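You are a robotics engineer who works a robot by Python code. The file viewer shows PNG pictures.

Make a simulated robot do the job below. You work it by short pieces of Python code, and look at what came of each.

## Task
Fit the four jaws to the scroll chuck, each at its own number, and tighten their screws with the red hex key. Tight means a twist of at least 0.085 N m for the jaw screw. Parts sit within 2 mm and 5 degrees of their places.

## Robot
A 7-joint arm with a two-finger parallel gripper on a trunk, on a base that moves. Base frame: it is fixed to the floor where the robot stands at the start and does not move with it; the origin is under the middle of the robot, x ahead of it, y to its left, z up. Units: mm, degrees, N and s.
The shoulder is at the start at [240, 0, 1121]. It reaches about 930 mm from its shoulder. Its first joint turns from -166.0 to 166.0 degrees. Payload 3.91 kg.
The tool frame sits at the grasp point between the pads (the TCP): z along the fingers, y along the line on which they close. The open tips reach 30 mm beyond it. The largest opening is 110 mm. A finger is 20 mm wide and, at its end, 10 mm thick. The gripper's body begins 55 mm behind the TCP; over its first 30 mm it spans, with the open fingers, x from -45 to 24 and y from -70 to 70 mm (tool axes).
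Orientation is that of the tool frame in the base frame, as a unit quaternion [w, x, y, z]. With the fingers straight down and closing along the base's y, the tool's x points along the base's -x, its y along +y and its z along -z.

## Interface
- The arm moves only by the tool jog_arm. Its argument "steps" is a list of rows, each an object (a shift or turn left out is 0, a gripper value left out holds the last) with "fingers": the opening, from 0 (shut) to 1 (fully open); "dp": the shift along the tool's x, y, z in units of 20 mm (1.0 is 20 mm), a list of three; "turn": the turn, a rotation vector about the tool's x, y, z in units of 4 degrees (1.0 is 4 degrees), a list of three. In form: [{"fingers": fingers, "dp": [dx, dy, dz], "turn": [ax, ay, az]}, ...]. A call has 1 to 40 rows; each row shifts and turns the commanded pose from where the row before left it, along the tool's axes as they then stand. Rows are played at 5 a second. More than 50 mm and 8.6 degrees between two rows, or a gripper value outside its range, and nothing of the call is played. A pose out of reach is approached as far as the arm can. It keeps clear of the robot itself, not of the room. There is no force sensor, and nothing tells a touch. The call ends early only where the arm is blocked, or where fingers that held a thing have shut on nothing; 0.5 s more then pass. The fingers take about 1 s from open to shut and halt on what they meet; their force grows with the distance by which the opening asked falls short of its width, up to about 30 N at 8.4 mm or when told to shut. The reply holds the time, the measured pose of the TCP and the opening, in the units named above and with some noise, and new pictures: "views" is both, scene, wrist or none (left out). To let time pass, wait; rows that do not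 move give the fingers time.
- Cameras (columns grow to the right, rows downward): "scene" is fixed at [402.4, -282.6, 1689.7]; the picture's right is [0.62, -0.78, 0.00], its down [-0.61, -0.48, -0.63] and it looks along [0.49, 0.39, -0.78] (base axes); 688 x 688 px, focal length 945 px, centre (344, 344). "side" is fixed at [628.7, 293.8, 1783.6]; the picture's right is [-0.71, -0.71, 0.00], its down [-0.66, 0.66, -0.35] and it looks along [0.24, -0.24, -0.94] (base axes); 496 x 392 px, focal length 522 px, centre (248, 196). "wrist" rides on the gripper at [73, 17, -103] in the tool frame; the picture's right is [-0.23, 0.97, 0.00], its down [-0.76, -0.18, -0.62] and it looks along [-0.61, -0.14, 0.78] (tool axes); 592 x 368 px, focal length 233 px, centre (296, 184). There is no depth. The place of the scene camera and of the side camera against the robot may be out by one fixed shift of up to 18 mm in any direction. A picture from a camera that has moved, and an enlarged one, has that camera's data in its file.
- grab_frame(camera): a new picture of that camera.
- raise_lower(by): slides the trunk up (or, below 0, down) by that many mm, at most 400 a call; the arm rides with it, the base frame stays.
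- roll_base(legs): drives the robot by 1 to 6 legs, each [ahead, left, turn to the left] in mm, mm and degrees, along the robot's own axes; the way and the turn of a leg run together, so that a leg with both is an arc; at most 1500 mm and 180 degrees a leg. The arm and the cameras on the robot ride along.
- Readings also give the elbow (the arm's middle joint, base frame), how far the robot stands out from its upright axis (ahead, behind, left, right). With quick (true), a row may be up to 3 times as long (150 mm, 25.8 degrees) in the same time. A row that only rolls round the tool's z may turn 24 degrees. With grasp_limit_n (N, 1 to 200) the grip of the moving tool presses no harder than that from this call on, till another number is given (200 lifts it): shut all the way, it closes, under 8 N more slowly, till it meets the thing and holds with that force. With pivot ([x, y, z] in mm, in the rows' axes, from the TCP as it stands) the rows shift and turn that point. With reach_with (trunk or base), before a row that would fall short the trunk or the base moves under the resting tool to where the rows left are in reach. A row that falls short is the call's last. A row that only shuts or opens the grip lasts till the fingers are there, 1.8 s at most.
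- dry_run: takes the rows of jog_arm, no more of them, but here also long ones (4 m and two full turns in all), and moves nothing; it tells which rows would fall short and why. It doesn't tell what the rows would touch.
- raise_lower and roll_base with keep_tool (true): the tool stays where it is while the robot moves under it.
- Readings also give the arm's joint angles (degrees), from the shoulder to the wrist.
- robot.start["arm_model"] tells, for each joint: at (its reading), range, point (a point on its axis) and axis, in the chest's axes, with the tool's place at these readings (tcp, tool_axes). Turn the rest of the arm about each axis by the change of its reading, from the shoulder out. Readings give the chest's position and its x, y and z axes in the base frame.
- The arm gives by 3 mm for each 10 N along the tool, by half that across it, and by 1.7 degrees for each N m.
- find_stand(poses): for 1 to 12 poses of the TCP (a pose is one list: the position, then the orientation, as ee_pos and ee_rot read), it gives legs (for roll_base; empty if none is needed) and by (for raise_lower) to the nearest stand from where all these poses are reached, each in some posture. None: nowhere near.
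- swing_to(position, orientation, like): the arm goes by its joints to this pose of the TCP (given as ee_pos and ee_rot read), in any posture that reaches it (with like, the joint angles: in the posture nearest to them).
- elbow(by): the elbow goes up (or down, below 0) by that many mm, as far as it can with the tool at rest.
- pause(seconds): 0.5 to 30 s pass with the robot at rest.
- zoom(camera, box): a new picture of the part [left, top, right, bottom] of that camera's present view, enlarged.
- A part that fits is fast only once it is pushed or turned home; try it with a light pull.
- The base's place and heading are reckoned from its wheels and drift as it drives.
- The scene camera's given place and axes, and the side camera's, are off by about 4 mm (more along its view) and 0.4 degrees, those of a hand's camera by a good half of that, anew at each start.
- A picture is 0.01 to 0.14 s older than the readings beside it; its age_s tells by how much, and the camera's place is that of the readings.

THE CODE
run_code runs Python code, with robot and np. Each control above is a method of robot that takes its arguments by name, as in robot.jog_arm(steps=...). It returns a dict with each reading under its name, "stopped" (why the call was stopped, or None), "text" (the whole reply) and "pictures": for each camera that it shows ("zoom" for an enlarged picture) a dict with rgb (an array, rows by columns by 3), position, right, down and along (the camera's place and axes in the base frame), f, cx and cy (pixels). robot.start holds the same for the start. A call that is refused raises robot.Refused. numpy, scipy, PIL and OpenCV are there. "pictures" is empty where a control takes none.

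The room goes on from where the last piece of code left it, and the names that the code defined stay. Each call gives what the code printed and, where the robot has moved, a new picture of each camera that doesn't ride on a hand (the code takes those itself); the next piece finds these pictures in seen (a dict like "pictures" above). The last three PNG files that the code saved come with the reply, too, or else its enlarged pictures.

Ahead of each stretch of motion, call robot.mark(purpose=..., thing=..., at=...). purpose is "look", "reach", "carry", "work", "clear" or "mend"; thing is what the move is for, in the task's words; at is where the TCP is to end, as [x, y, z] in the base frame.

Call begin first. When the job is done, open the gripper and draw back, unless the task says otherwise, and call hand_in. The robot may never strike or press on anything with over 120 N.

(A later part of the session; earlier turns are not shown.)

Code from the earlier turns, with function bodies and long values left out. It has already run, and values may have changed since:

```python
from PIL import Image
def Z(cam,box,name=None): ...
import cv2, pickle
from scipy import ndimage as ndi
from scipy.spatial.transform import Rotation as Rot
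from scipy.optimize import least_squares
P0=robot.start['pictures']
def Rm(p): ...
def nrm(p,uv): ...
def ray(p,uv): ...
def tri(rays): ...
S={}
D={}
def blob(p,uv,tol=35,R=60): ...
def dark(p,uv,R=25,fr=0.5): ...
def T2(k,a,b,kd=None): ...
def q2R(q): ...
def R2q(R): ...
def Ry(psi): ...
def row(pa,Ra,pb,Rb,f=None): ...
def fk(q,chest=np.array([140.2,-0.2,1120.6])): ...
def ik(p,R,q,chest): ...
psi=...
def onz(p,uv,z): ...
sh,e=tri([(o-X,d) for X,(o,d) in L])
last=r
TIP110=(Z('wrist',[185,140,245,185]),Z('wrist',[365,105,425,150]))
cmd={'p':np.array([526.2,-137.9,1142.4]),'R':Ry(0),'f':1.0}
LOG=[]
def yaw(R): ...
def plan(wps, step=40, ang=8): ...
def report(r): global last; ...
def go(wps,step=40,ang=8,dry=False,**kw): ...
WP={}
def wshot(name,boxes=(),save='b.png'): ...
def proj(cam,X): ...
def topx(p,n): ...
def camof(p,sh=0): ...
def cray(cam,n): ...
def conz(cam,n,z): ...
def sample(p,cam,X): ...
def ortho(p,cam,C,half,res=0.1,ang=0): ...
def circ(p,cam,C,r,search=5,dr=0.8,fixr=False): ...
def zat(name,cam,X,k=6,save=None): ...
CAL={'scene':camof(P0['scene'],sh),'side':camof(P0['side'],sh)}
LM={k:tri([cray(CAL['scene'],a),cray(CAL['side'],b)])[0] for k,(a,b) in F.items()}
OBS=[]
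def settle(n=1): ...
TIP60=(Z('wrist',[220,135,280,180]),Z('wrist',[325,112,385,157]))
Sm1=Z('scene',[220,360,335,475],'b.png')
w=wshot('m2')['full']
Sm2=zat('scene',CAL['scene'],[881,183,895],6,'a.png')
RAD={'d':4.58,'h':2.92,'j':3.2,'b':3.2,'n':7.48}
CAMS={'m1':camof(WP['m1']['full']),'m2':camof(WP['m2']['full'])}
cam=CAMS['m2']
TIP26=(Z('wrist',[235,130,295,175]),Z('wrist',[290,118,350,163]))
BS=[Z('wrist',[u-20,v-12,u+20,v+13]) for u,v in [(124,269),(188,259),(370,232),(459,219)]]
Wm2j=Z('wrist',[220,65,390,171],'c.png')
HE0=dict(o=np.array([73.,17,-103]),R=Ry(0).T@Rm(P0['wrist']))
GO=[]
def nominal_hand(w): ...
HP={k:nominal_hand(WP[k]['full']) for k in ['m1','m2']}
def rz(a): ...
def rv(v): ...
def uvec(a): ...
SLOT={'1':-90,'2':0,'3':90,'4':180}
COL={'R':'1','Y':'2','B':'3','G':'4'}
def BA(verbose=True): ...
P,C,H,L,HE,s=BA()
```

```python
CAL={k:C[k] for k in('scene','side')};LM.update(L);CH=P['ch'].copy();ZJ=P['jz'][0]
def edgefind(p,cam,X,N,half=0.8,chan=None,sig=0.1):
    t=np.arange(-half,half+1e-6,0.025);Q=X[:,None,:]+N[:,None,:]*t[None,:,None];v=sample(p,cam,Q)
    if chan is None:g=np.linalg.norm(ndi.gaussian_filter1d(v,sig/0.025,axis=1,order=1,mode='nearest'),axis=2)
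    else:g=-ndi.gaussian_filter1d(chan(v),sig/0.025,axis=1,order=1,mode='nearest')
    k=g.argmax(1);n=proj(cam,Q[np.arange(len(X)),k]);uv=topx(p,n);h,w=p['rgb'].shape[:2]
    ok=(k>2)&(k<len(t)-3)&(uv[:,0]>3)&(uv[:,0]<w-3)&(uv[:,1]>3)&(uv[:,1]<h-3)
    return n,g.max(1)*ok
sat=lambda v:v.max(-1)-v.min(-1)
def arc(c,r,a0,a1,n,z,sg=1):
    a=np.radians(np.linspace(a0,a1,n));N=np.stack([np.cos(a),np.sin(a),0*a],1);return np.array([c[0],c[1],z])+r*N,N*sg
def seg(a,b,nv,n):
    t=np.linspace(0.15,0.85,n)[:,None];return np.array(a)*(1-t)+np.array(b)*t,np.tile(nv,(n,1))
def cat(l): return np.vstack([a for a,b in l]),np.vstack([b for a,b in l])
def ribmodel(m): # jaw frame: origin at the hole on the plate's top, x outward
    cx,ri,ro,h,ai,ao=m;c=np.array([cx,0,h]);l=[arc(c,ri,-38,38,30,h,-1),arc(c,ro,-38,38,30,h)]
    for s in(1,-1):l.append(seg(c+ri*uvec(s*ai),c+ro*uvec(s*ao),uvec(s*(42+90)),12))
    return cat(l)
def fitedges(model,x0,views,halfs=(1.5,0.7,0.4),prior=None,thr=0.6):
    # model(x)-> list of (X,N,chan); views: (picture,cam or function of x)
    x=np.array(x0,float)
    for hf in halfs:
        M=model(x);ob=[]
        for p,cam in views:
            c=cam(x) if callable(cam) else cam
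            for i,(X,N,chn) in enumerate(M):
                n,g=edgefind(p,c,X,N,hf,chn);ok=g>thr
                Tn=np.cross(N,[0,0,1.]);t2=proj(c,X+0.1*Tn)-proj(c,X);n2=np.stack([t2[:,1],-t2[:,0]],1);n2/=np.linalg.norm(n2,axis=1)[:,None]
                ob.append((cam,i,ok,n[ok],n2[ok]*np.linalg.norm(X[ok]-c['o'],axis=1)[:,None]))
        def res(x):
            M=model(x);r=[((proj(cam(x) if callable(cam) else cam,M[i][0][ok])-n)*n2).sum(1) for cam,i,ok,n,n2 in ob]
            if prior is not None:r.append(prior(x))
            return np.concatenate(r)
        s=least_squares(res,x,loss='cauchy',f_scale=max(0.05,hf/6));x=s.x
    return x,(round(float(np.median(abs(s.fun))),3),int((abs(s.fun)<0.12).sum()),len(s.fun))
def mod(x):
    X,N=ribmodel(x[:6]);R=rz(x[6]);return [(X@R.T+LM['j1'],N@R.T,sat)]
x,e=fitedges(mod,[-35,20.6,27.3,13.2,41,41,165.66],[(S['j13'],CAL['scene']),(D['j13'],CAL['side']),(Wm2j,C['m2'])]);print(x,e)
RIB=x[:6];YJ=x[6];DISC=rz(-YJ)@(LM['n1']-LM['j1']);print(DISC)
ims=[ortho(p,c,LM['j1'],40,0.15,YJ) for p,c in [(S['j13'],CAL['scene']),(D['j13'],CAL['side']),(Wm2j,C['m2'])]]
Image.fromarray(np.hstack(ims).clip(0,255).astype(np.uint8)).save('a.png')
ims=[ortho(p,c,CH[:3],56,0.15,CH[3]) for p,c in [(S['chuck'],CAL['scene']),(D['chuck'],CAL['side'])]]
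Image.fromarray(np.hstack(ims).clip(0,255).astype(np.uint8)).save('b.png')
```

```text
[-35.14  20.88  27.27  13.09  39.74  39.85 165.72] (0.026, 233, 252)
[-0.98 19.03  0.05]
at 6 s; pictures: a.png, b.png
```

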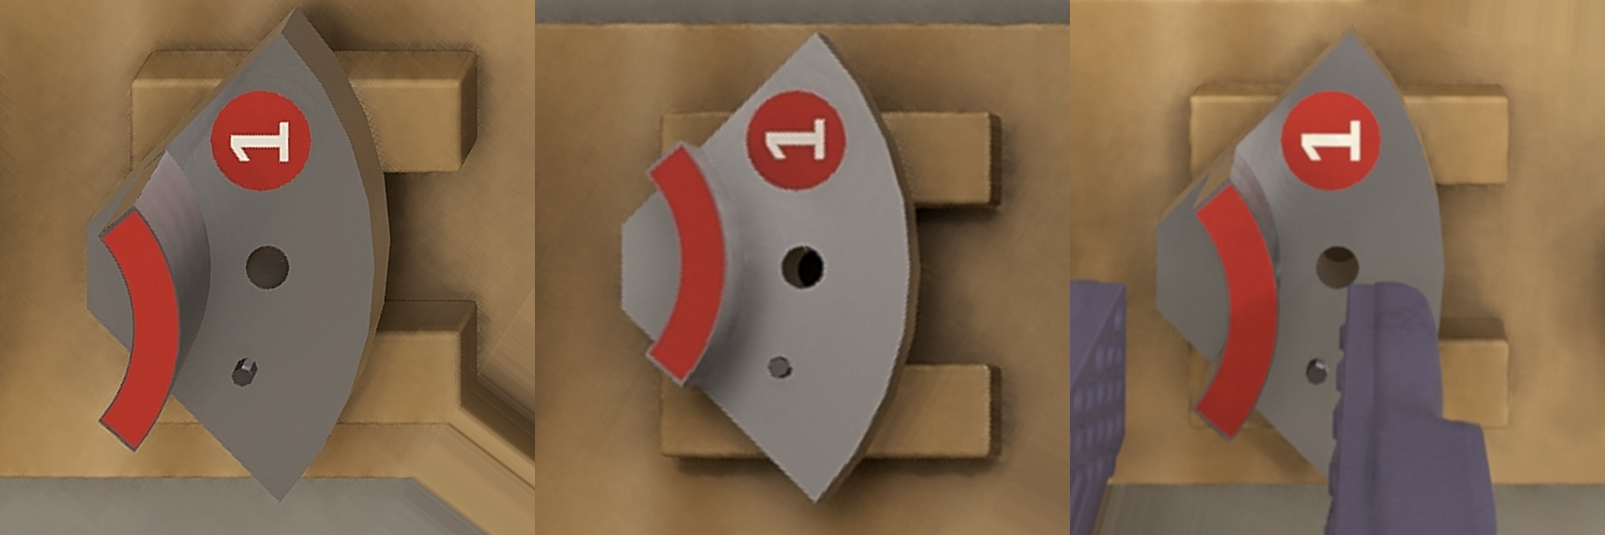

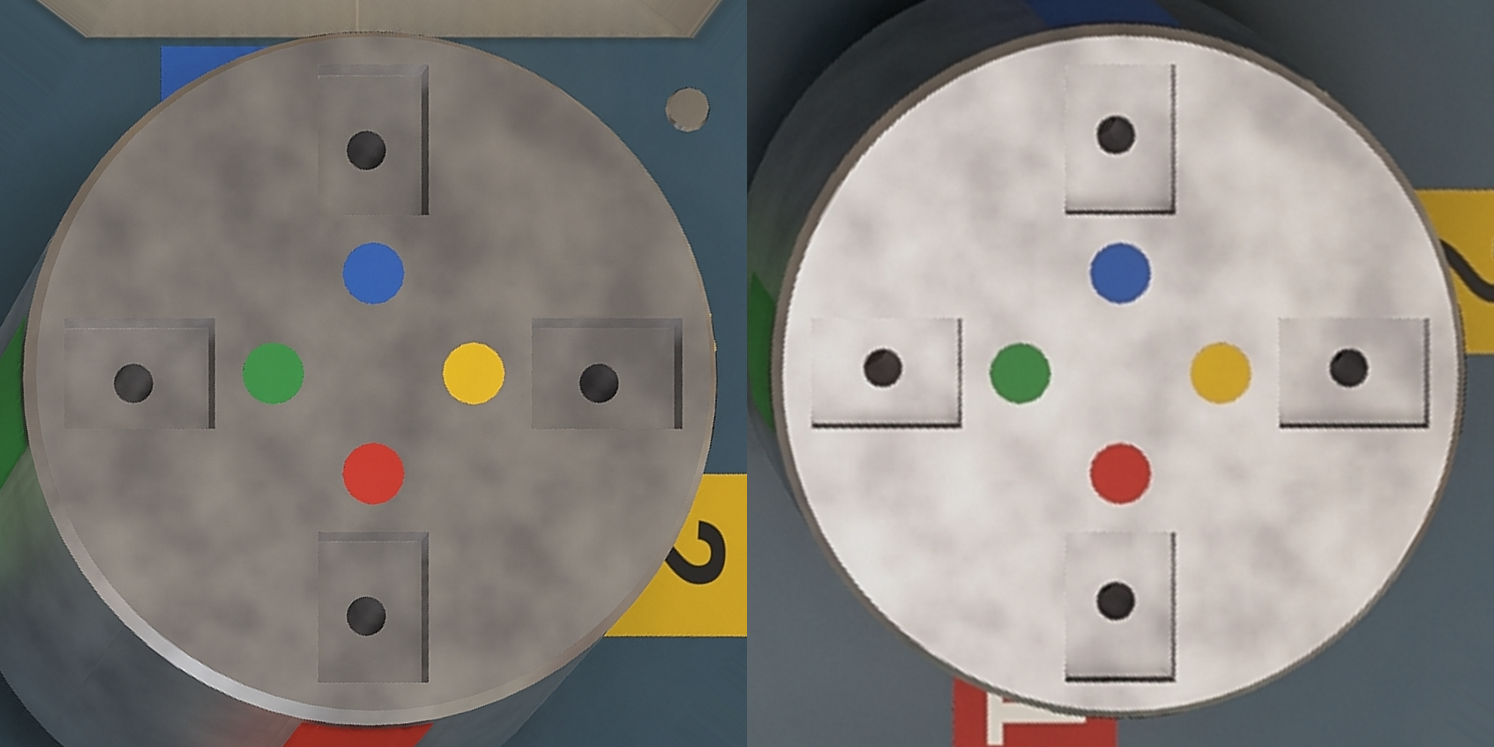

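```python
from scipy.spatial import Delaunay
JAW={j:(LM['j'+j].copy(),rz(YJ)) for j in '1234'}
def jawedges(t,R,hole=True):
    l=[(*ribmodel(RIB),sat),(*arc(DISC,7.48,0,354,60,DISC[2]),sat)]
    if hole:l.append((*arc([0,0],3.2,0,345,24,0),None))
    return [(X@R.T+t,N@R.T,c) for X,N,c in l]
def fingermask(n,op):
    m=np.zeros(len(n),bool)
    for s in(1,-1):
        for th,z0,z1,hw in[(11.5,10,30.7,10.7),(16,-60,14,11.5)]:
            B=np.array([[x,s*y,z] for x in(-hw,hw) for y in(op/2-0.5,op/2+th) for z in(z0,z1)]);m|=Delaunay(proj(HE,B)).find_simplex(n)>=0
    B=np.array([[x,y,z] for x in(-45,25) for y in(-72,72) for z in(-54,-85)]);m|=Delaunay(proj(HE,B)).find_simplex(n)>=0
    return m
def mosaic():
    T=[[Z('wrist',[148*i,92*j,148*i+148,92*j+92]) for i in range(4)] for j in range(3)]
    full=robot.grab_frame(camera='wrist')['pictures']['wrist'];rows=[]
    for j in range(3):
        rw=[]
        for i in range(4):
            a=T[j][i]['rgb'].astype(np.float32);b=full['rgb'][92*j:92*j+92,148*i:148*i+148].astype(np.float32)
            rw.append(a*0.8*np.median(b.reshape(-1,3)/(cv2.resize(a,(148,92),interpolation=cv2.INTER_AREA).reshape(-1,3)+1),0))
        rows.append(np.hstack(rw))
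    p=dict(T[0][0]);p['rgb']=np.vstack(rows).clip(0,255).astype(np.uint8);p['op']=last['opening'];return p
def wcam(p,R): return dict(o=p+R@HE['o'],R=R@HE['R'])
def visible(M,cam,pic):
    out=[]
    for X,N,c in M:
        n=proj(cam,X);uv=topx(pic,n);h,w=pic['rgb'].shape[:2]
        ok=~fingermask(n,pic['op'])&(uv[:,0]>10)&(uv[:,0]<w-10)&(uv[:,1]>10)&(uv[:,1]<h-10)&(((X-cam['o'])@cam['R'])[:,2]>20)
        if ok.sum()>2:out.append((X[ok],N[ok],c))
    return out
def overlay(pic,cam,M,name,crop=None,sc=1):
    im=pic['rgb'].copy()
    for X,N,c in M:
        for u,v in topx(pic,proj(cam,X))-0.5:
            if abs(u)<9000 and abs(v)<9000:cv2.circle(im,(int(u*16),int(v*16)),20,(0,255,255),-1,cv2.LINE_AA,4)
    if crop:im=im[crop[1]:crop[3],crop[0]:crop[2]]
    Image.fromarray(cv2.resize(im,None,fx=sc,fy=sc,interpolation=cv2.INTER_AREA if sc<1 else cv2.INTER_CUBIC)).save(name)
HL=[]
def loc(M,pic=None,save='b.png',halfs=(2.5,1.2,0.6,0.4)):
    global hand,mos
    mos=pic=pic or mosaic();p,R=nominal_hand(pic);M=visible(M,wcam(p,R),pic)
    f=lambda x:wcam(p+x[:3],rv(x[3:])@R)
    x,e=fitedges(lambda x:M,np.zeros(6),[(pic,f)],halfs,prior=lambda x:np.r_[x[:3]*0.04,x[3:]*0.5])
    hand=(p+x[:3],rv(x[3:])@R);HL.append((len(LOG)-1,hand,x))
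    print('hand',hand[0],'yaw %.2f'%yaw(hand[1]),'tilt',hand[1][:2,2]*57.3,'| minus cmd',hand[0]-cmd['p'],Rot.from_matrix(hand[1]@cmd['R'].T).as_rotvec(degrees=True),'| vs reading',x,e)
    if save:overlay(pic,wcam(*hand),M,save,sc=0.6)
    return hand
go([((881.2,182.7,913.6),75.85,None,14)])
loc(sum([jawedges(*JAW[j]) for j in '1234'],[]))
print('tcp in jaw frame',JAW['1'][1].T@(hand[0]-JAW['1'][0]))
```

```text
t 6.6 stopped None | cmd [881.2 182.7 913.6] 75.85 | ee [880.2, 180.6, 914.2] 75.94 zax [-0.0028, 0.0003, -1.0] | fk [881.27 180.61 916.3 ] 75.83 | open 26.6 q [-56.4, 92.5, 93.1, 78.1, 87.1, 87.6, 82.6] elbow [533.9, 276.4, 1134.8] chest [205.5, -0.9, 1121.4]
hand [878.99 180.63 914.8 ] yaw 75.91 tilt [-0.11  0.16] | minus cmd [-2.21 -2.07  1.2 ] [0.16 0.11 0.06] | vs reading [-0.56  1.07  0.71  0.03  0.01 -0.12] (0.031, 603, 643)
tcp in jaw frame [-12.39   1.33  34.95]
at 7 s; pictures: scene, side, b.png
```

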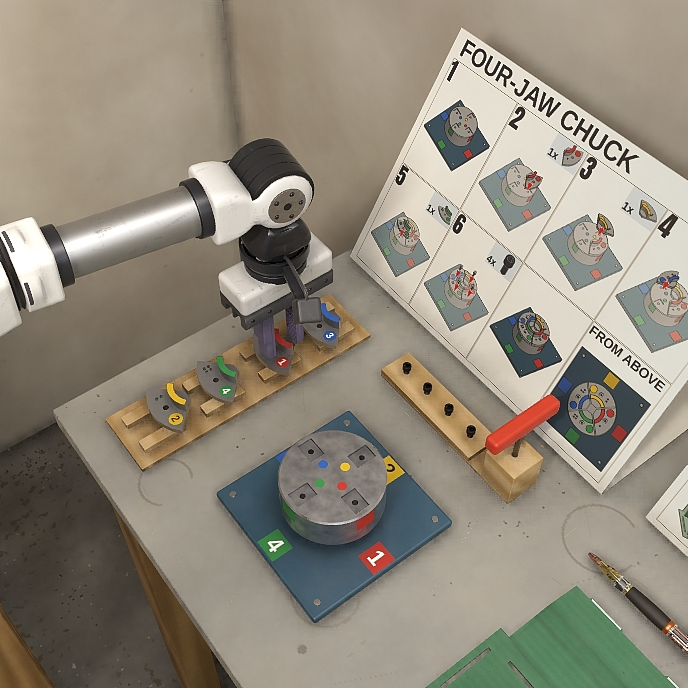

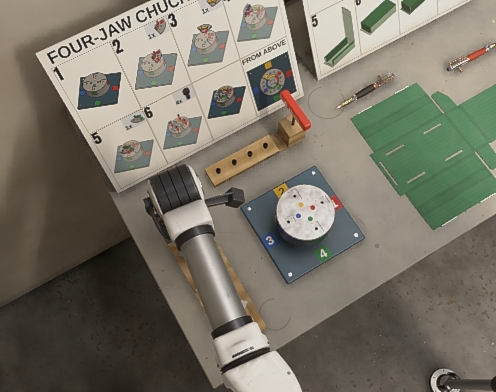

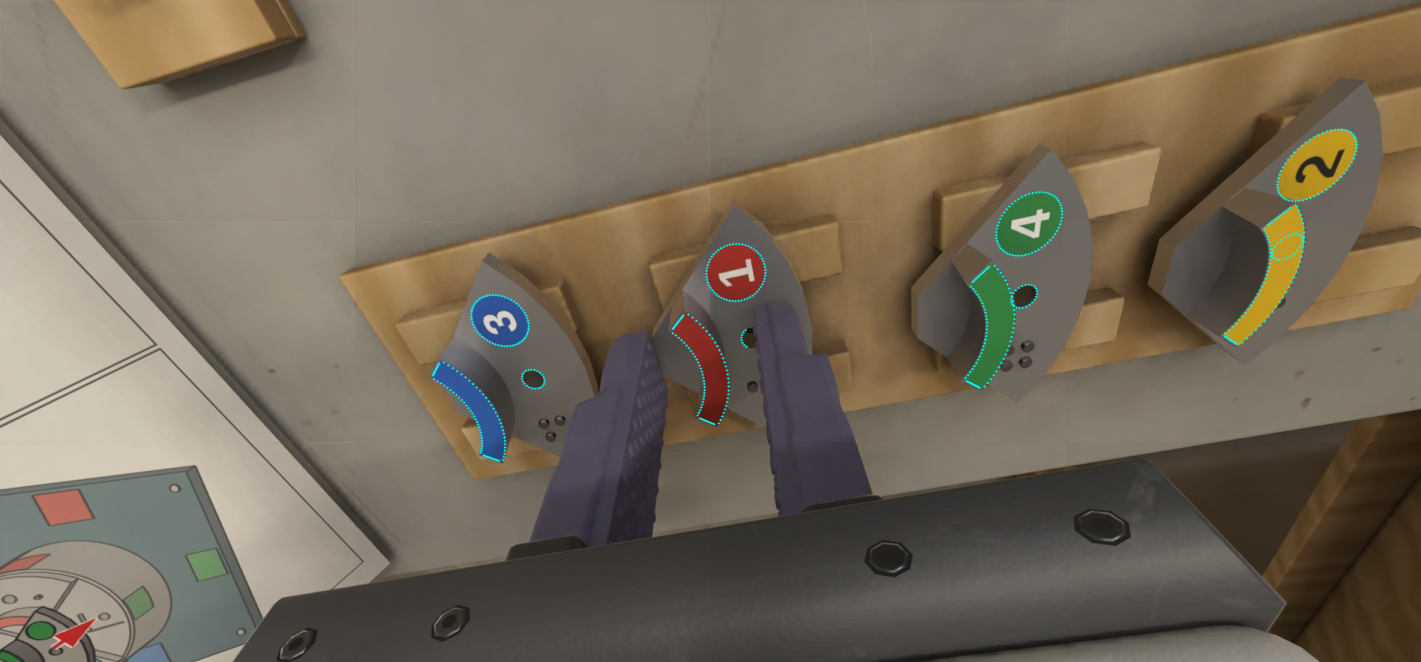

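```python
report(robot.pause(seconds=0.7))
RACK=lambda js:sum([jawedges(*JAW[j]) for j in js],[])
loc(RACK('1234'),save=None)
print('tcp in jaw frame',JAW['1'][1].T@(hand[0]-JAW['1'][0]))
```

```text
t 7.3 stopped None | cmd [881.2 182.7 913.6] 75.85 | ee [880.2, 180.8, 914.5] 75.94 zax [-0.0028, 0.0003, -1.0] | fk [881.27 180.61 916.3 ] 75.83 | open 26.6 q [-56.4, 92.5, 93.1, 78.1, 87.1, 87.6, 82.6] elbow [533.9, 276.4, 1134.8] chest [205.5, -0.9, 1121.4]
hand [878.81 180.66 915.06] yaw 75.90 tilt [-0.09  0.16] | minus cmd [-2.39 -2.04  1.46] [0.16 0.09 0.05] | vs reading [-0.76  0.92  0.78  0.05  0.   -0.13] (0.031, 605, 646)
tcp in jaw frame [-12.21   1.34  35.21]
at 7 s; pictures: scene, side, 131_zoom.png, 132_zoom.png, 133_zoom.png
```

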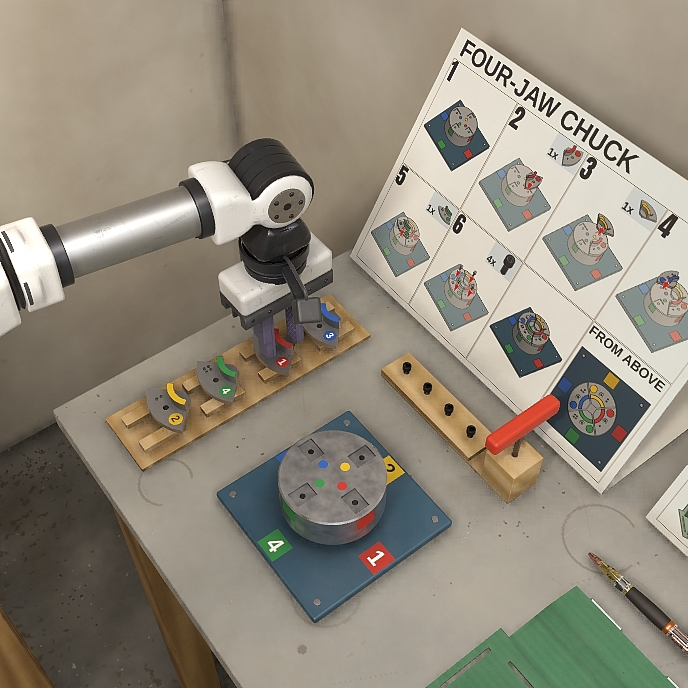

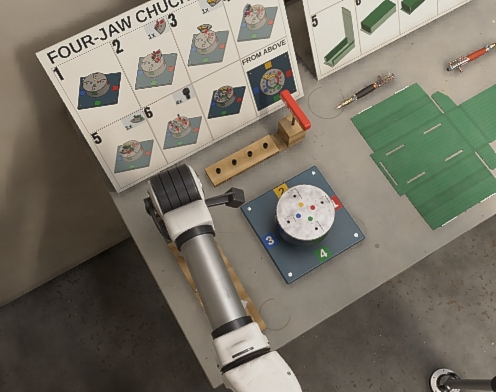

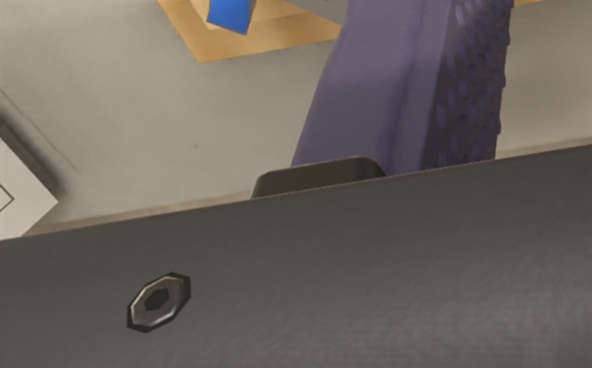

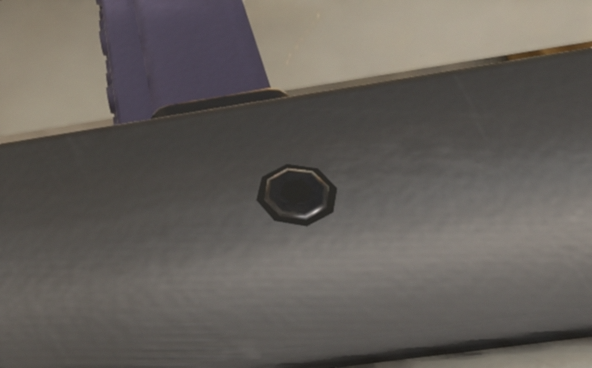

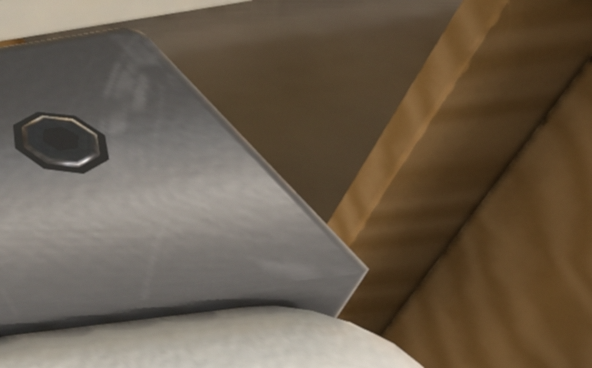

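```python
def corr(p,R):
    # commanded pose that should bring the measured hand to (p,R)
    if np.isscalar(R):R=Ry(R)
    return cmd['p']+(np.array(p)-hand[0]),R@hand[1].T@cmd['R']
GJ=np.array([-12.3,0,32.5])
pc,Rc=corr(JAW['1'][0]+JAW['1'][1]@GJ,YJ-90)
go([(pc,Rc,None),(pc,Rc,0)])
loc(RACK('234'),save=None)
def jawfit(t,R,scene=True,save='b.png',halfs=(2.0,1.0,0.5,0.35),zfix=0.02,tiltw=0.1):
    cam=wcam(*hand);M0=[((X-t)@R,N@R,c) for X,N,c in visible(jawedges(t,R,False),cam,mos)]
    def mod(x):
        Rx=rv(x[3:])@R;return [(X@Rx.T+t+x[:3],N@Rx.T,c) for X,N,c in M0]
    x,e=fitedges(mod,np.zeros(6),[(mos,cam)],halfs,prior=lambda x:np.r_[x[2]*zfix,x[3:5]*tiltw])
    t2,R2=t+x[:3],rv(x[3:])@R;print('jaw',t2,'yaw %.2f'%np.degrees(np.arctan2(R2[1,0],R2[0,0])),'tilt',R2[:2,2]*57.3,'change',x,e)
    if save:overlay(mos,cam,mod(x),save,[800,200,1600,900])
    if scene:
        p=zat('scene',CAL['scene'],t2,6);overlay(p,CAL['scene'],jawedges(t2,R2),'a.png')
    return t2,R2
tj,Rj=jawfit(*JAW['1'])
INH=(hand[1].T@(tj-hand[0]),hand[1].T@Rj);print('tcp in jaw frame',Rj.T@(hand[0]-tj))
```

```text
t 8.1 stopped None | cmd [881.62 183.98 910.89] 75.68 | ee [881.3, 183.5, 913.0] 75.87 zax [0.0037, -0.0047, -1.0] | fk [881.7  183.34 913.09] 75.93 | open 9.0 q [-56.7, 92.1, 93.1, 77.9, 87.2, 87.1, 83.0] elbow [532.3, 280.0, 1133.9] chest [205.5, -0.9, 1121.4]
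hand [879.52 182.94 912.12] yaw 75.90 tilt [ 0.22 -0.2 ] | minus cmd [-2.1  -1.04  1.23] [-0.04 -0.13  0.23] | vs reading [-0.33 -0.88 -0.05 -0.06  0.   -0.18] (0.035, 462, 491)
jaw [867.06 184.8  879.77] yaw 167.38 tilt [ 0.15 -0.11] change [-0.25 -0.18 -0.08  0.11  0.15  1.65] (0.025, 96, 96)
tcp in jaw frame [-12.47  -0.95  32.39]
at 8 s; pictures: scene, side, b.png, a.png
```

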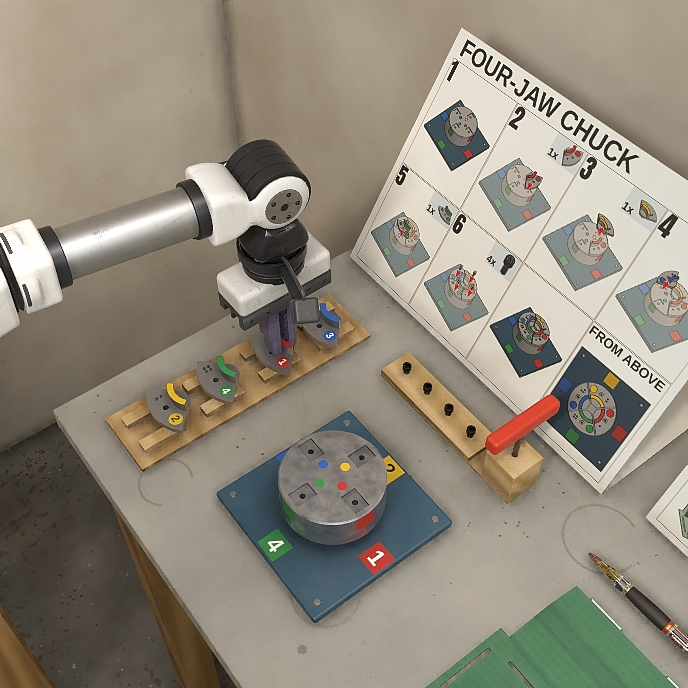

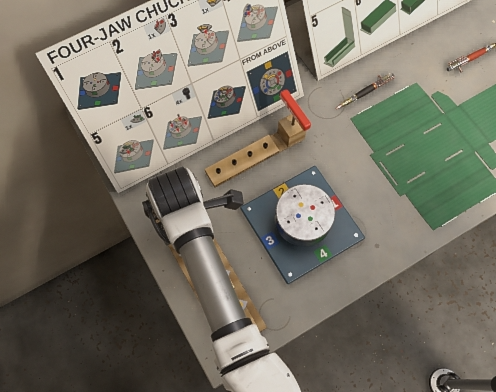

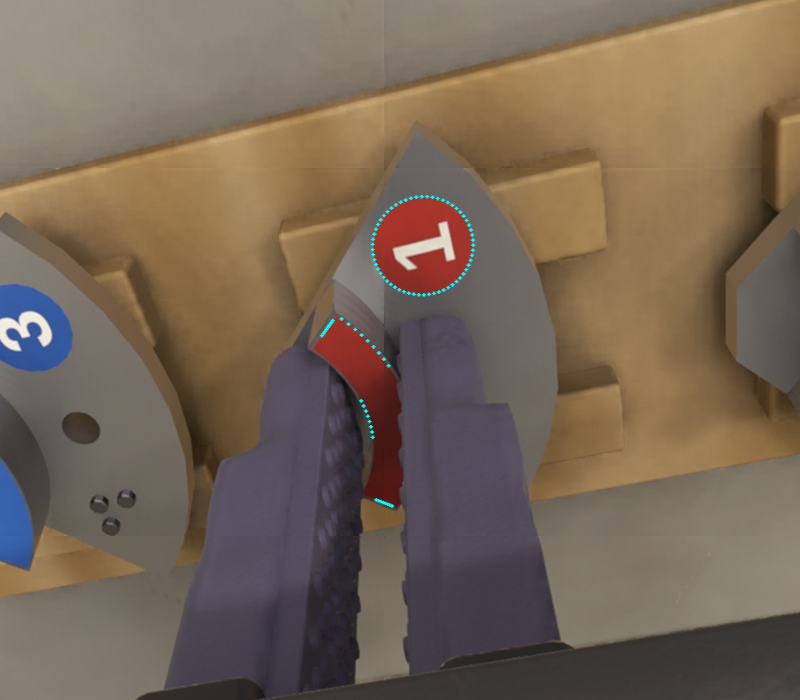

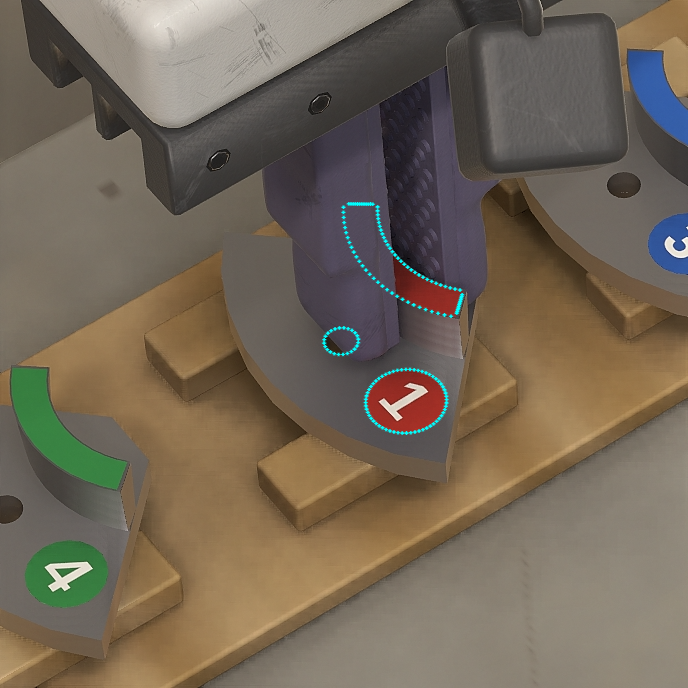

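```python
def square(c,hw,a):
    l=[]
    for k in range(4):
        n,t=uvec(a+90*k),uvec(a+90*k+90);l.append(seg(c+hw*(n-t),c+hw*(n+t),n,10))
    return cat(l)
def labels(x,js='1234'): return [(*square(np.r_[CH[:2],x[2]]+x[0]*uvec(CH[3]+SLOT[j]),x[1],CH[3]),sat) for j in js]
print(conz(CAL['scene'],nrm(S['plate'],(459,448)),870.3)-CH[:3])
LAB,e=fitedges(labels,[70,12.5,870.2],[(S['plate'],CAL['scene']),(D['plate'],CAL['side'])],(3,1.5,0.8),thr=1.0);print(LAB,e)
JH=np.array([[x,y*s,z] for x,y in[(-27.5,7),(2.5,35.8),(12,20),(16.5,0)] for s in(1,-1) for z in(0,-6)]+[[x,y*s,13.2] for x,y in[(-19.5,13.5),(-14,18.3),(-7.3,6)] for s in(1,-1)])
def chuckmodel(cam,jaws=(),held=None,extra=()):
    M=labels(LAB)+[(*arc(LM[b],3.2,0,345,24,LM[b][2]),None) for b in('b41','b12','b23','b34')]
    out=[]
    cyl=np.vstack([arc(CH,53,0,350,36,z)[0] for z in(870,936 if jaws else 930)]);hull=Delaunay(proj(cam,cyl))
    for X,N,c in M:
        ok=hull.find_simplex(proj(cam,X))<0;out.append((X[ok],N[ok],c))
    top=[]
    for c,j in COL.items():
        if j not in jaws:top+=[(*arc(LM['dot'+c],4.58,0,350,36,CH[2]),sat),(*arc(LM['h'+j],2.92,0,345,24,CH[2]-CH[6]),None)]
    def cut(M,V):
        h=Delaunay(proj(cam,V));o=[]
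        for X,N,c in M:
            if len(X):ok=h.find_simplex(proj(cam,X))<0;o.append((X[ok],N[ok],c))
        return o
    for j in jaws:top=cut(top,JH@JAW[j][1].T+JAW[j][0])
    out+=top+RACK(jaws)+list(extra)
    if held is not None:out=cut(out,held)
    return [m for m in out if len(m[0])>2]
def flow(pts,psi1=None,op=None,v=40,turn=(0.1,0.9),opat=0.0,R1=None,rad=40,acc=14,amax=8.3):
    # polyline with rounded corners from the commanded pose; yaw runs (unwrapped) from cmd['psi'] to psi1
    P=[cmd['p']]+[np.array(p,float) for p in pts];Q=[P[0]]
    for i in range(1,len(P)-1):
        a,b=P[i-1]-P[i],P[i+1]-P[i];la,lb=np.linalg.norm(a),np.linalg.norm(b);A=P[i]+a*min(rad/la,0.45);B=P[i]+b*min(rad/lb,0.45)
        Q+=[(1-t)**2*A+2*t*(1-t)*P[i]+t*t*B for t in np.linspace(0,1,12)]
    Q=np.array(Q+[P[-1]]);s=np.r_[0,np.cumsum(np.linalg.norm(np.diff(Q,axis=0),axis=1))];Ltot=s[-1]
    y0=psi();dy=0 if psi1 is None else psi1-y0
    if R1 is None:R1=Ry(y0+dy) if psi1 is not None else cmd['R']
    rest=Rot.from_matrix(R1@(rz(dy)@cmd['R']).T).as_rotvec(degrees=True)
    for n in range(1,41):
        w=np.minimum(np.minimum(np.arange(n)+0.6,n-np.arange(n)-0.6)*acc,v)
        if w.sum()<Ltot:continue
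        si=np.cumsum(w)/w.sum()*Ltot;u=np.clip((np.arange(1,n+1)/n-turn[0])/(turn[1]-turn[0]),0,1)
        if np.abs(np.diff(np.r_[0,u])).max()*(abs(dy)+np.linalg.norm(rest))<=amax:break
    return [(np.array([np.interp(si[i],s,Q[:,k]) for k in range(3)]),rv(rest*u[i])@rz(dy*u[i])@cmd['R'],op if (op is not None and (i+1)/n>opat) else None,49) for i in range(n)]
def psi(R=None): return (yaw(cmd['R'] if R is None else R)+45)%360-45
def seat(j): return np.r_[LM['h'+j][:2],CH[2]+6],rz(CH[3]+SLOT[j])
def handfor(t,R): 
    Rh=R@INH[1].T;return t-Rh@INH[0],Rh
def heldjaw(h=None):
    h=h or hand;return h[0]+h[1]@INH[0],h[1]@INH[1]
def locchuck(jaws,held=True,save='c.png'):
    pic=mosaic();h=nominal_hand(pic);V=None
    if held is True:
        t,R=heldjaw(h);V=(JH*[1.03,1.03,1])@R.T+t
    return loc(chuckmodel(wcam(*h),jaws,V),pic,save)
def jawerr(j):
    t,R=heldjaw();ts,Rs=seat(j);print('jaw minus seat',t-ts,'rot',Rot.from_matrix(R@Rs.T).as_rotvec(degrees=True))
ph,Rh=handfor(*seat('1'));print(ph,psi(Rh))
robot.mark(purpose='carry',thing='jaw 1',at=ph.round(1).tolist())
p=cmd['p'];hov=ph+[0.5,1,8]
go(flow([p+[0,0,70],hov+[0,0,22],hov],psi(Rh),turn=(0.2,0.9)),ang=8.5)
locchuck('')
tj,Rj=jawfit(*heldjaw());jawerr('1')
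```

```text
[-17.38 -68.07 -59.61]
[ 69.15  13.08 869.98] (0.08, 89, 143)
[755.67  -9.16 968.29] 164.184578563678
t 11.6 stopped None | cmd [756.17  -8.16 976.29] 164.18 | ee [758.3, -8.1, 977.3] 164.13 zax [-0.0017, 0.0023, -1.0] | fk [757.26  -8.48 978.24] 164.04 | open 8.9 q [-56.3, 104.6, 90.3, 113.0, 76.6, 84.2, -40.0] elbow [529.0, 268.2, 1208.8] chest [205.6, -0.9, 1121.7]
hand [754.51  -9.59 976.96] yaw 164.04 tilt [-0.18  0.11] | minus cmd [-1.66 -1.44  0.67] [ 0.11  0.18 -0.14] | vs reading [-0.86  0.58 -0.89 -0.1   0.   -0.15] (0.031, 211, 223)
jaw [752.01 -21.96 944.47] yaw -104.26 tilt [0.72 0.05] change [-0.02  0.08 -0.17  0.2   0.22  0.21] (0.028, 98, 99)
jaw minus seat [-1.48 -0.57  8.74] rot [-0.24  0.5  -0.14]
at 12 s; pictures: scene, side, c.png, b.png, a.png
```

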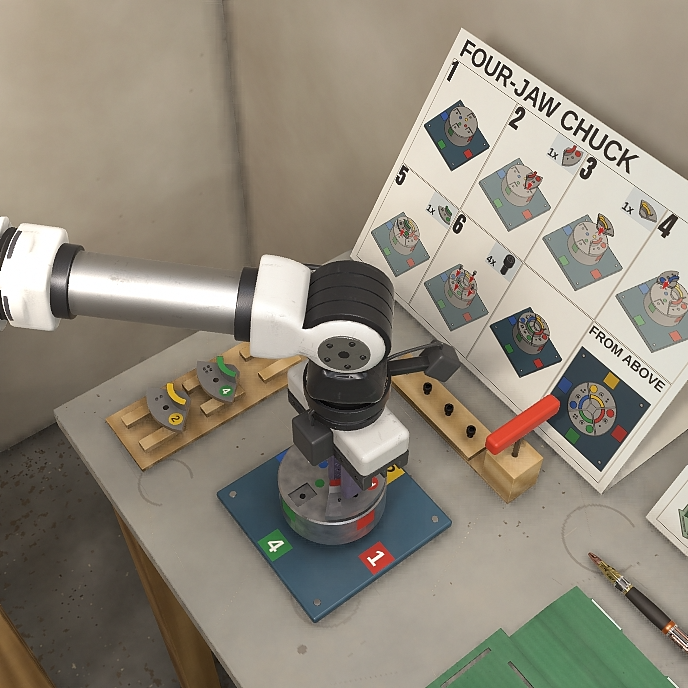

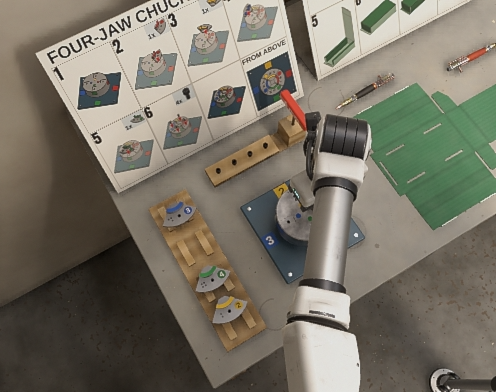

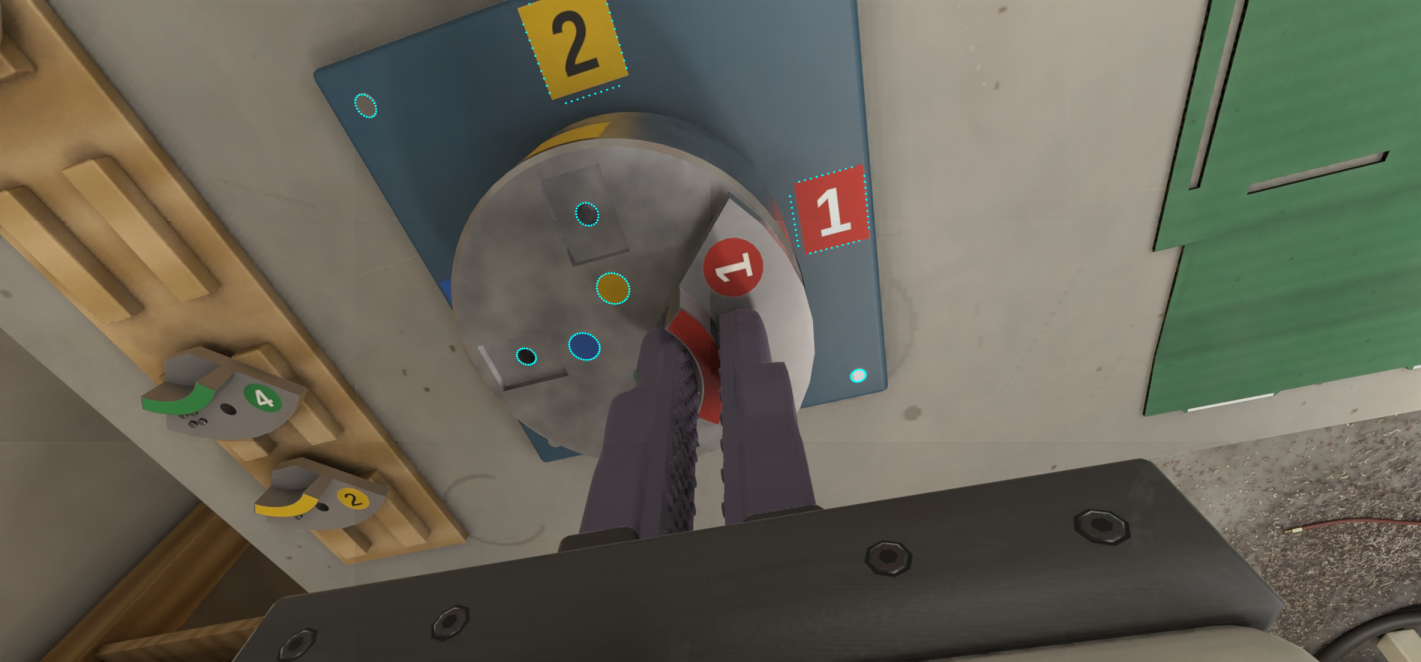

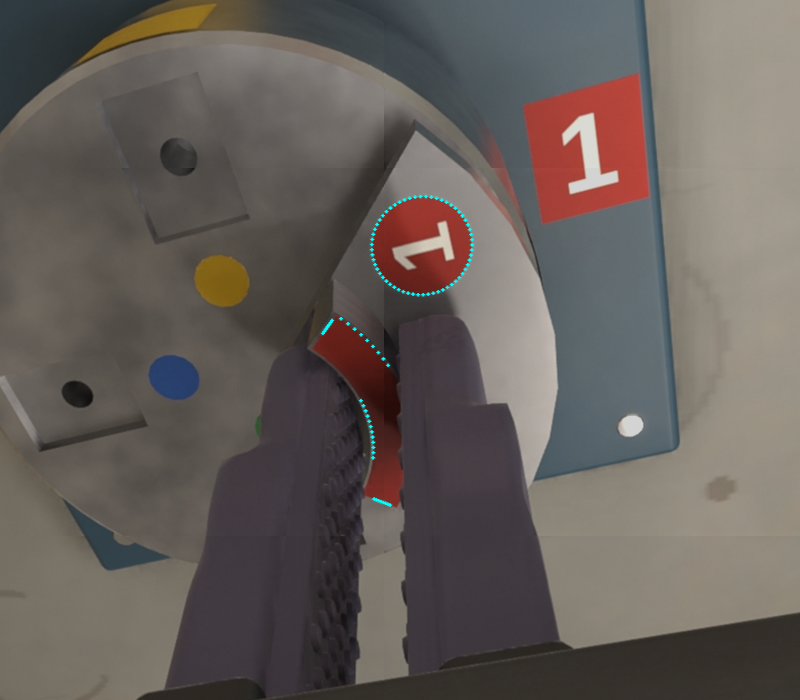

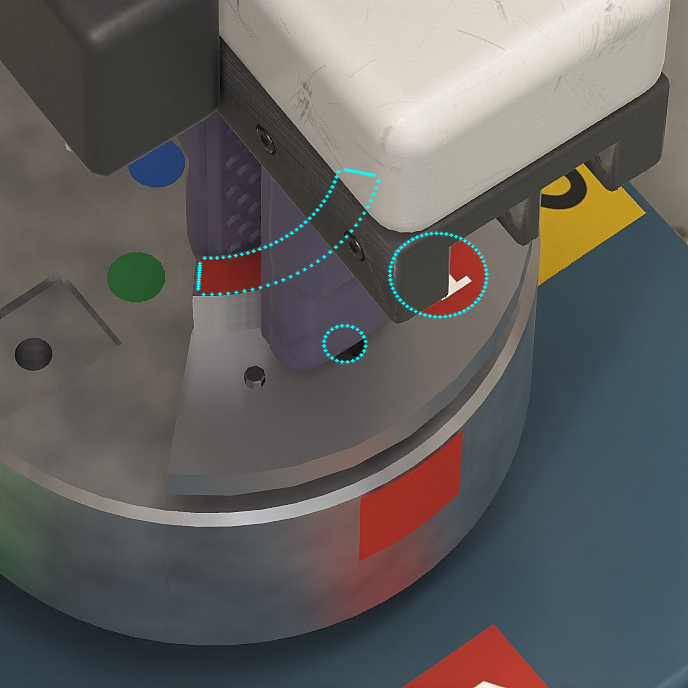

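```python
def rect(c,h1,h2,a):
    l=[]
    for k in range(4):
        n,t=uvec(a+90*k),uvec(a+90*k+90);hn,ht=(h1,h2) if k%2==0 else(h2,h1);l.append(seg(c+hn*n-ht*t,c+hn*n+ht*t,n,10))
    return cat(l)
def labels(x,js='1234'): return [(*rect(np.r_[CH[:2],x[3]]+x[0]*uvec(CH[3]+SLOT[j]),x[1],x[2],CH[3]+SLOT[j]),sat) for j in js]
LAB,e=fitedges(labels,[70.2,12,13,870.2],[(S['plate'],CAL['scene']),(D['plate'],CAL['side'])],(1.5,0.8),thr=1.0);print(LAB,e)
def locchuck(jaws,held=True,save='c.png',pic=None,rack=''):
    pic=pic or mosaic();h=nominal_hand(pic);V=None
    if held is True:
        t,R=heldjaw(h);V=(JH*[1.03,1.03,1])@R.T+t
    elif callable(held):V=held(h)
    return loc(chuckmodel(wcam(*h),jaws,V,RACK(rack)),pic,save)
locchuck('',pic=mos);jawerr('1')
locchuck('',pic=mos,rack='24');jawerr('1')
def jawfit(t,R,save='b.png',halfs=(2.0,1.0,0.5,0.35),zfix=0.02,tiltw=0.1,usescene=True):
    cam=wcam(*hand);M0=[((X-t)@R,N@R,c) for X,N,c in visible(jawedges(t,R,False),cam,mos)]
    def mod(x):
        Rx=rv(x[3:])@R;return [(X@Rx.T+t+x[:3],N@Rx.T,c) for X,N,c in M0]
    pr=lambda x:np.r_[x[2]*zfix,x[3:5]*tiltw]
    x,e=fitedges(mod,np.zeros(6),[(mos,cam)],halfs,prior=pr)
    p=zat('scene',CAL['scene'],t,6)
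    if usescene:x,e=fitedges(mod,x,[(mos,cam),(p,CAL['scene'])],(0.7,0.4),prior=pr,thr=1.5)
    t2,R2=t+x[:3],rv(x[3:])@R;print('jaw',t2,'yaw %.2f'%np.degrees(np.arctan2(R2[1,0],R2[0,0])),'tilt',R2[:2,2]*57.3,'change',x,e)
    if save:overlay(mos,cam,mod(x),save,[800,200,1600,900])
    overlay(p,CAL['scene'],[(X[::2],N[::2],c) for X,N,c in jawedges(t2,R2)],'a.png',sc=1.3)
    return t2,R2
tj,Rj=jawfit(*heldjaw())
print(tj-seat('1')[0])
```

```text
[ 70.15  12.08  13.09 869.94] (0.079, 106, 165)
hand [754.49  -9.56 976.93] yaw 164.03 tilt [-0.16  0.09] | minus cmd [-1.68 -1.4   0.64] [ 0.09  0.16 -0.15] | vs reading [-0.88  0.61 -0.91 -0.12 -0.02 -0.16] (0.031, 228, 244)
jaw minus seat [-1.49 -0.54  8.72] rot [-0.26  0.48 -0.15]
hand [754.48  -9.58 976.94] yaw 164.02 tilt [-0.16  0.11] | minus cmd [-1.69 -1.42  0.65] [ 0.11  0.16 -0.16] | vs reading [-0.88  0.59 -0.9  -0.11 -0.02 -0.17] (0.058, 451, 580)
jaw minus seat [-1.49 -0.55  8.73] rot [-0.25  0.48 -0.16]
jaw [752.09 -21.91 944.56] yaw -104.51 tilt [0.33 0.  ] change [ 0.08  0.12 -0.07  0.24 -0.15 -0.01] (0.03, 133, 135)
[-1.41 -0.44  8.65]
at 12 s; pictures: c.png, b.png, a.png
```

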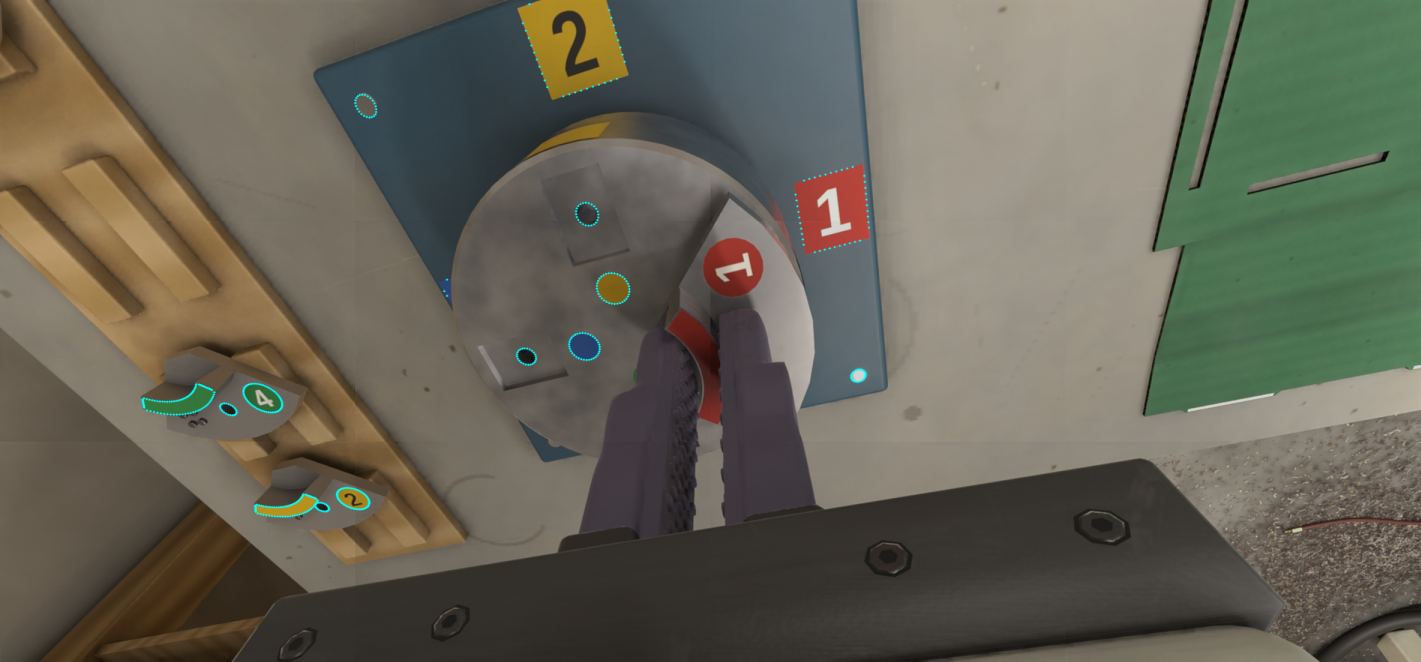

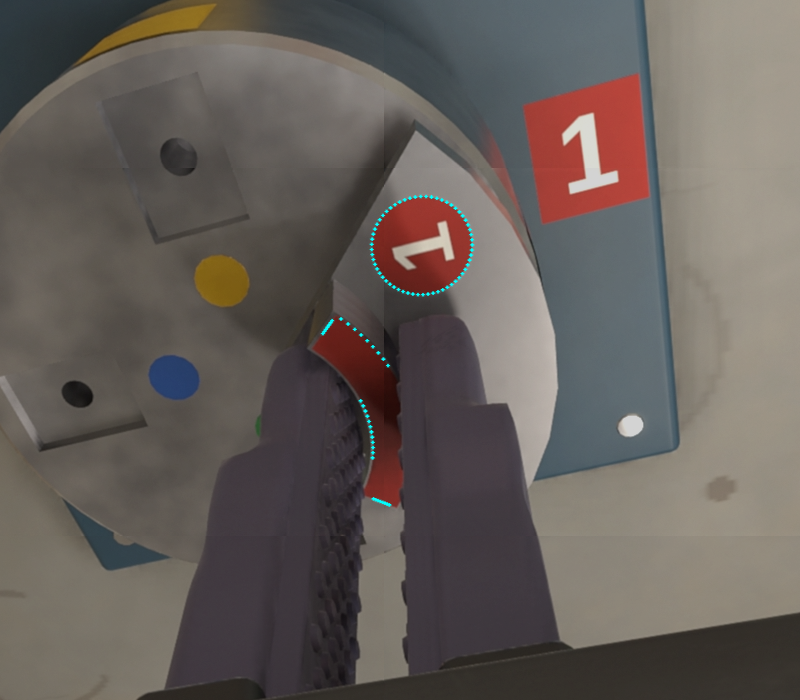

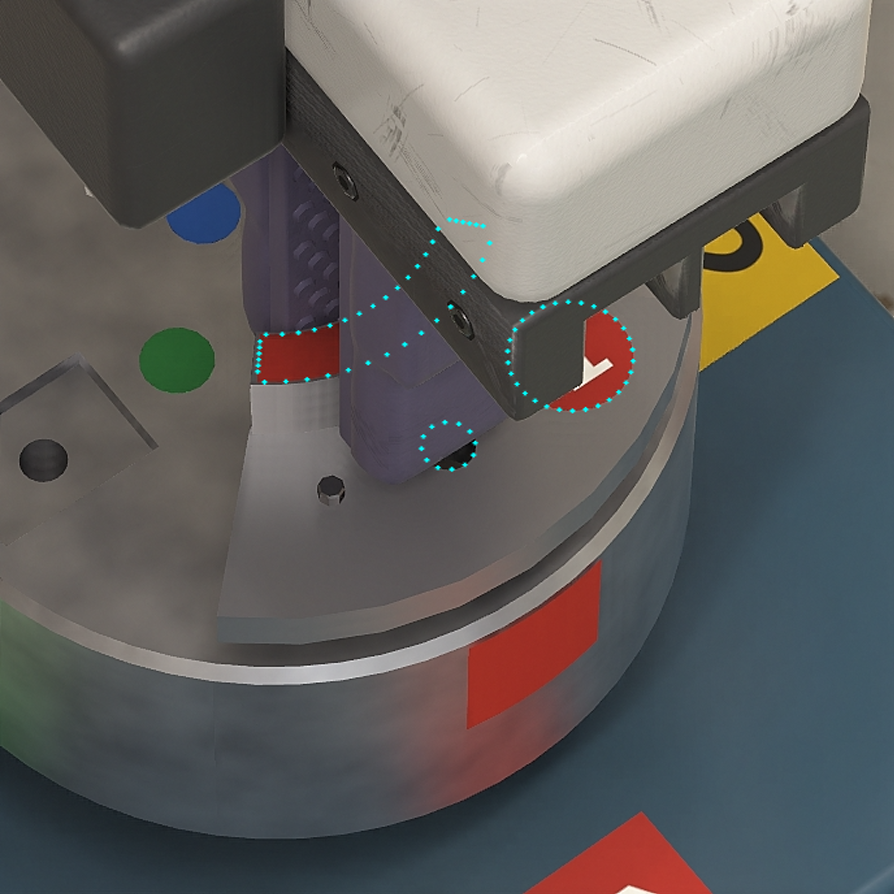

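```python
INH=(hand[1].T@(tj-hand[0]),hand[1].T@Rj)
def jawto(j,dz,step=6,dxy=(0,0)):
    ts,Rs=seat(j);pc,Rc=corr(*handfor(ts+[dxy[0],dxy[1],dz],Rs));go([(pc,Rc,None,step)])
jawto('1',3.8)
locchuck('',save=None);jawerr('1')
overlay(mos,wcam(*hand),[],'a.png',[700,150,1600,900])
```

```text
t 12.3 stopped None | cmd [757.36  -7.72 971.45] 164.35 | ee [757.5, -7.0, 972.5] 164.26 zax [0.0082, 0.0009, -1.0] | fk [759.42  -7.43 972.96] 164.38 | open 8.9 q [-56.3, 104.3, 90.9, 113.1, 77.6, 83.5, -40.4] elbow [527.1, 272.2, 1208.2] chest [205.6, -0.8, 1121.7]
hand [756.14  -8.8  972.01] yaw 164.38 tilt [0.31 0.09] | minus cmd [-1.22 -1.08  0.56] [0.09 0.02 0.03] | vs reading [-1.93 -0.81  1.49 -0.06  0.1  -0.08] (0.032, 237, 251)
jaw minus seat [0.58 0.32 3.71] rot [-0.02 -0.14  0.19]
at 12 s; pictures: scene, side, a.png
```

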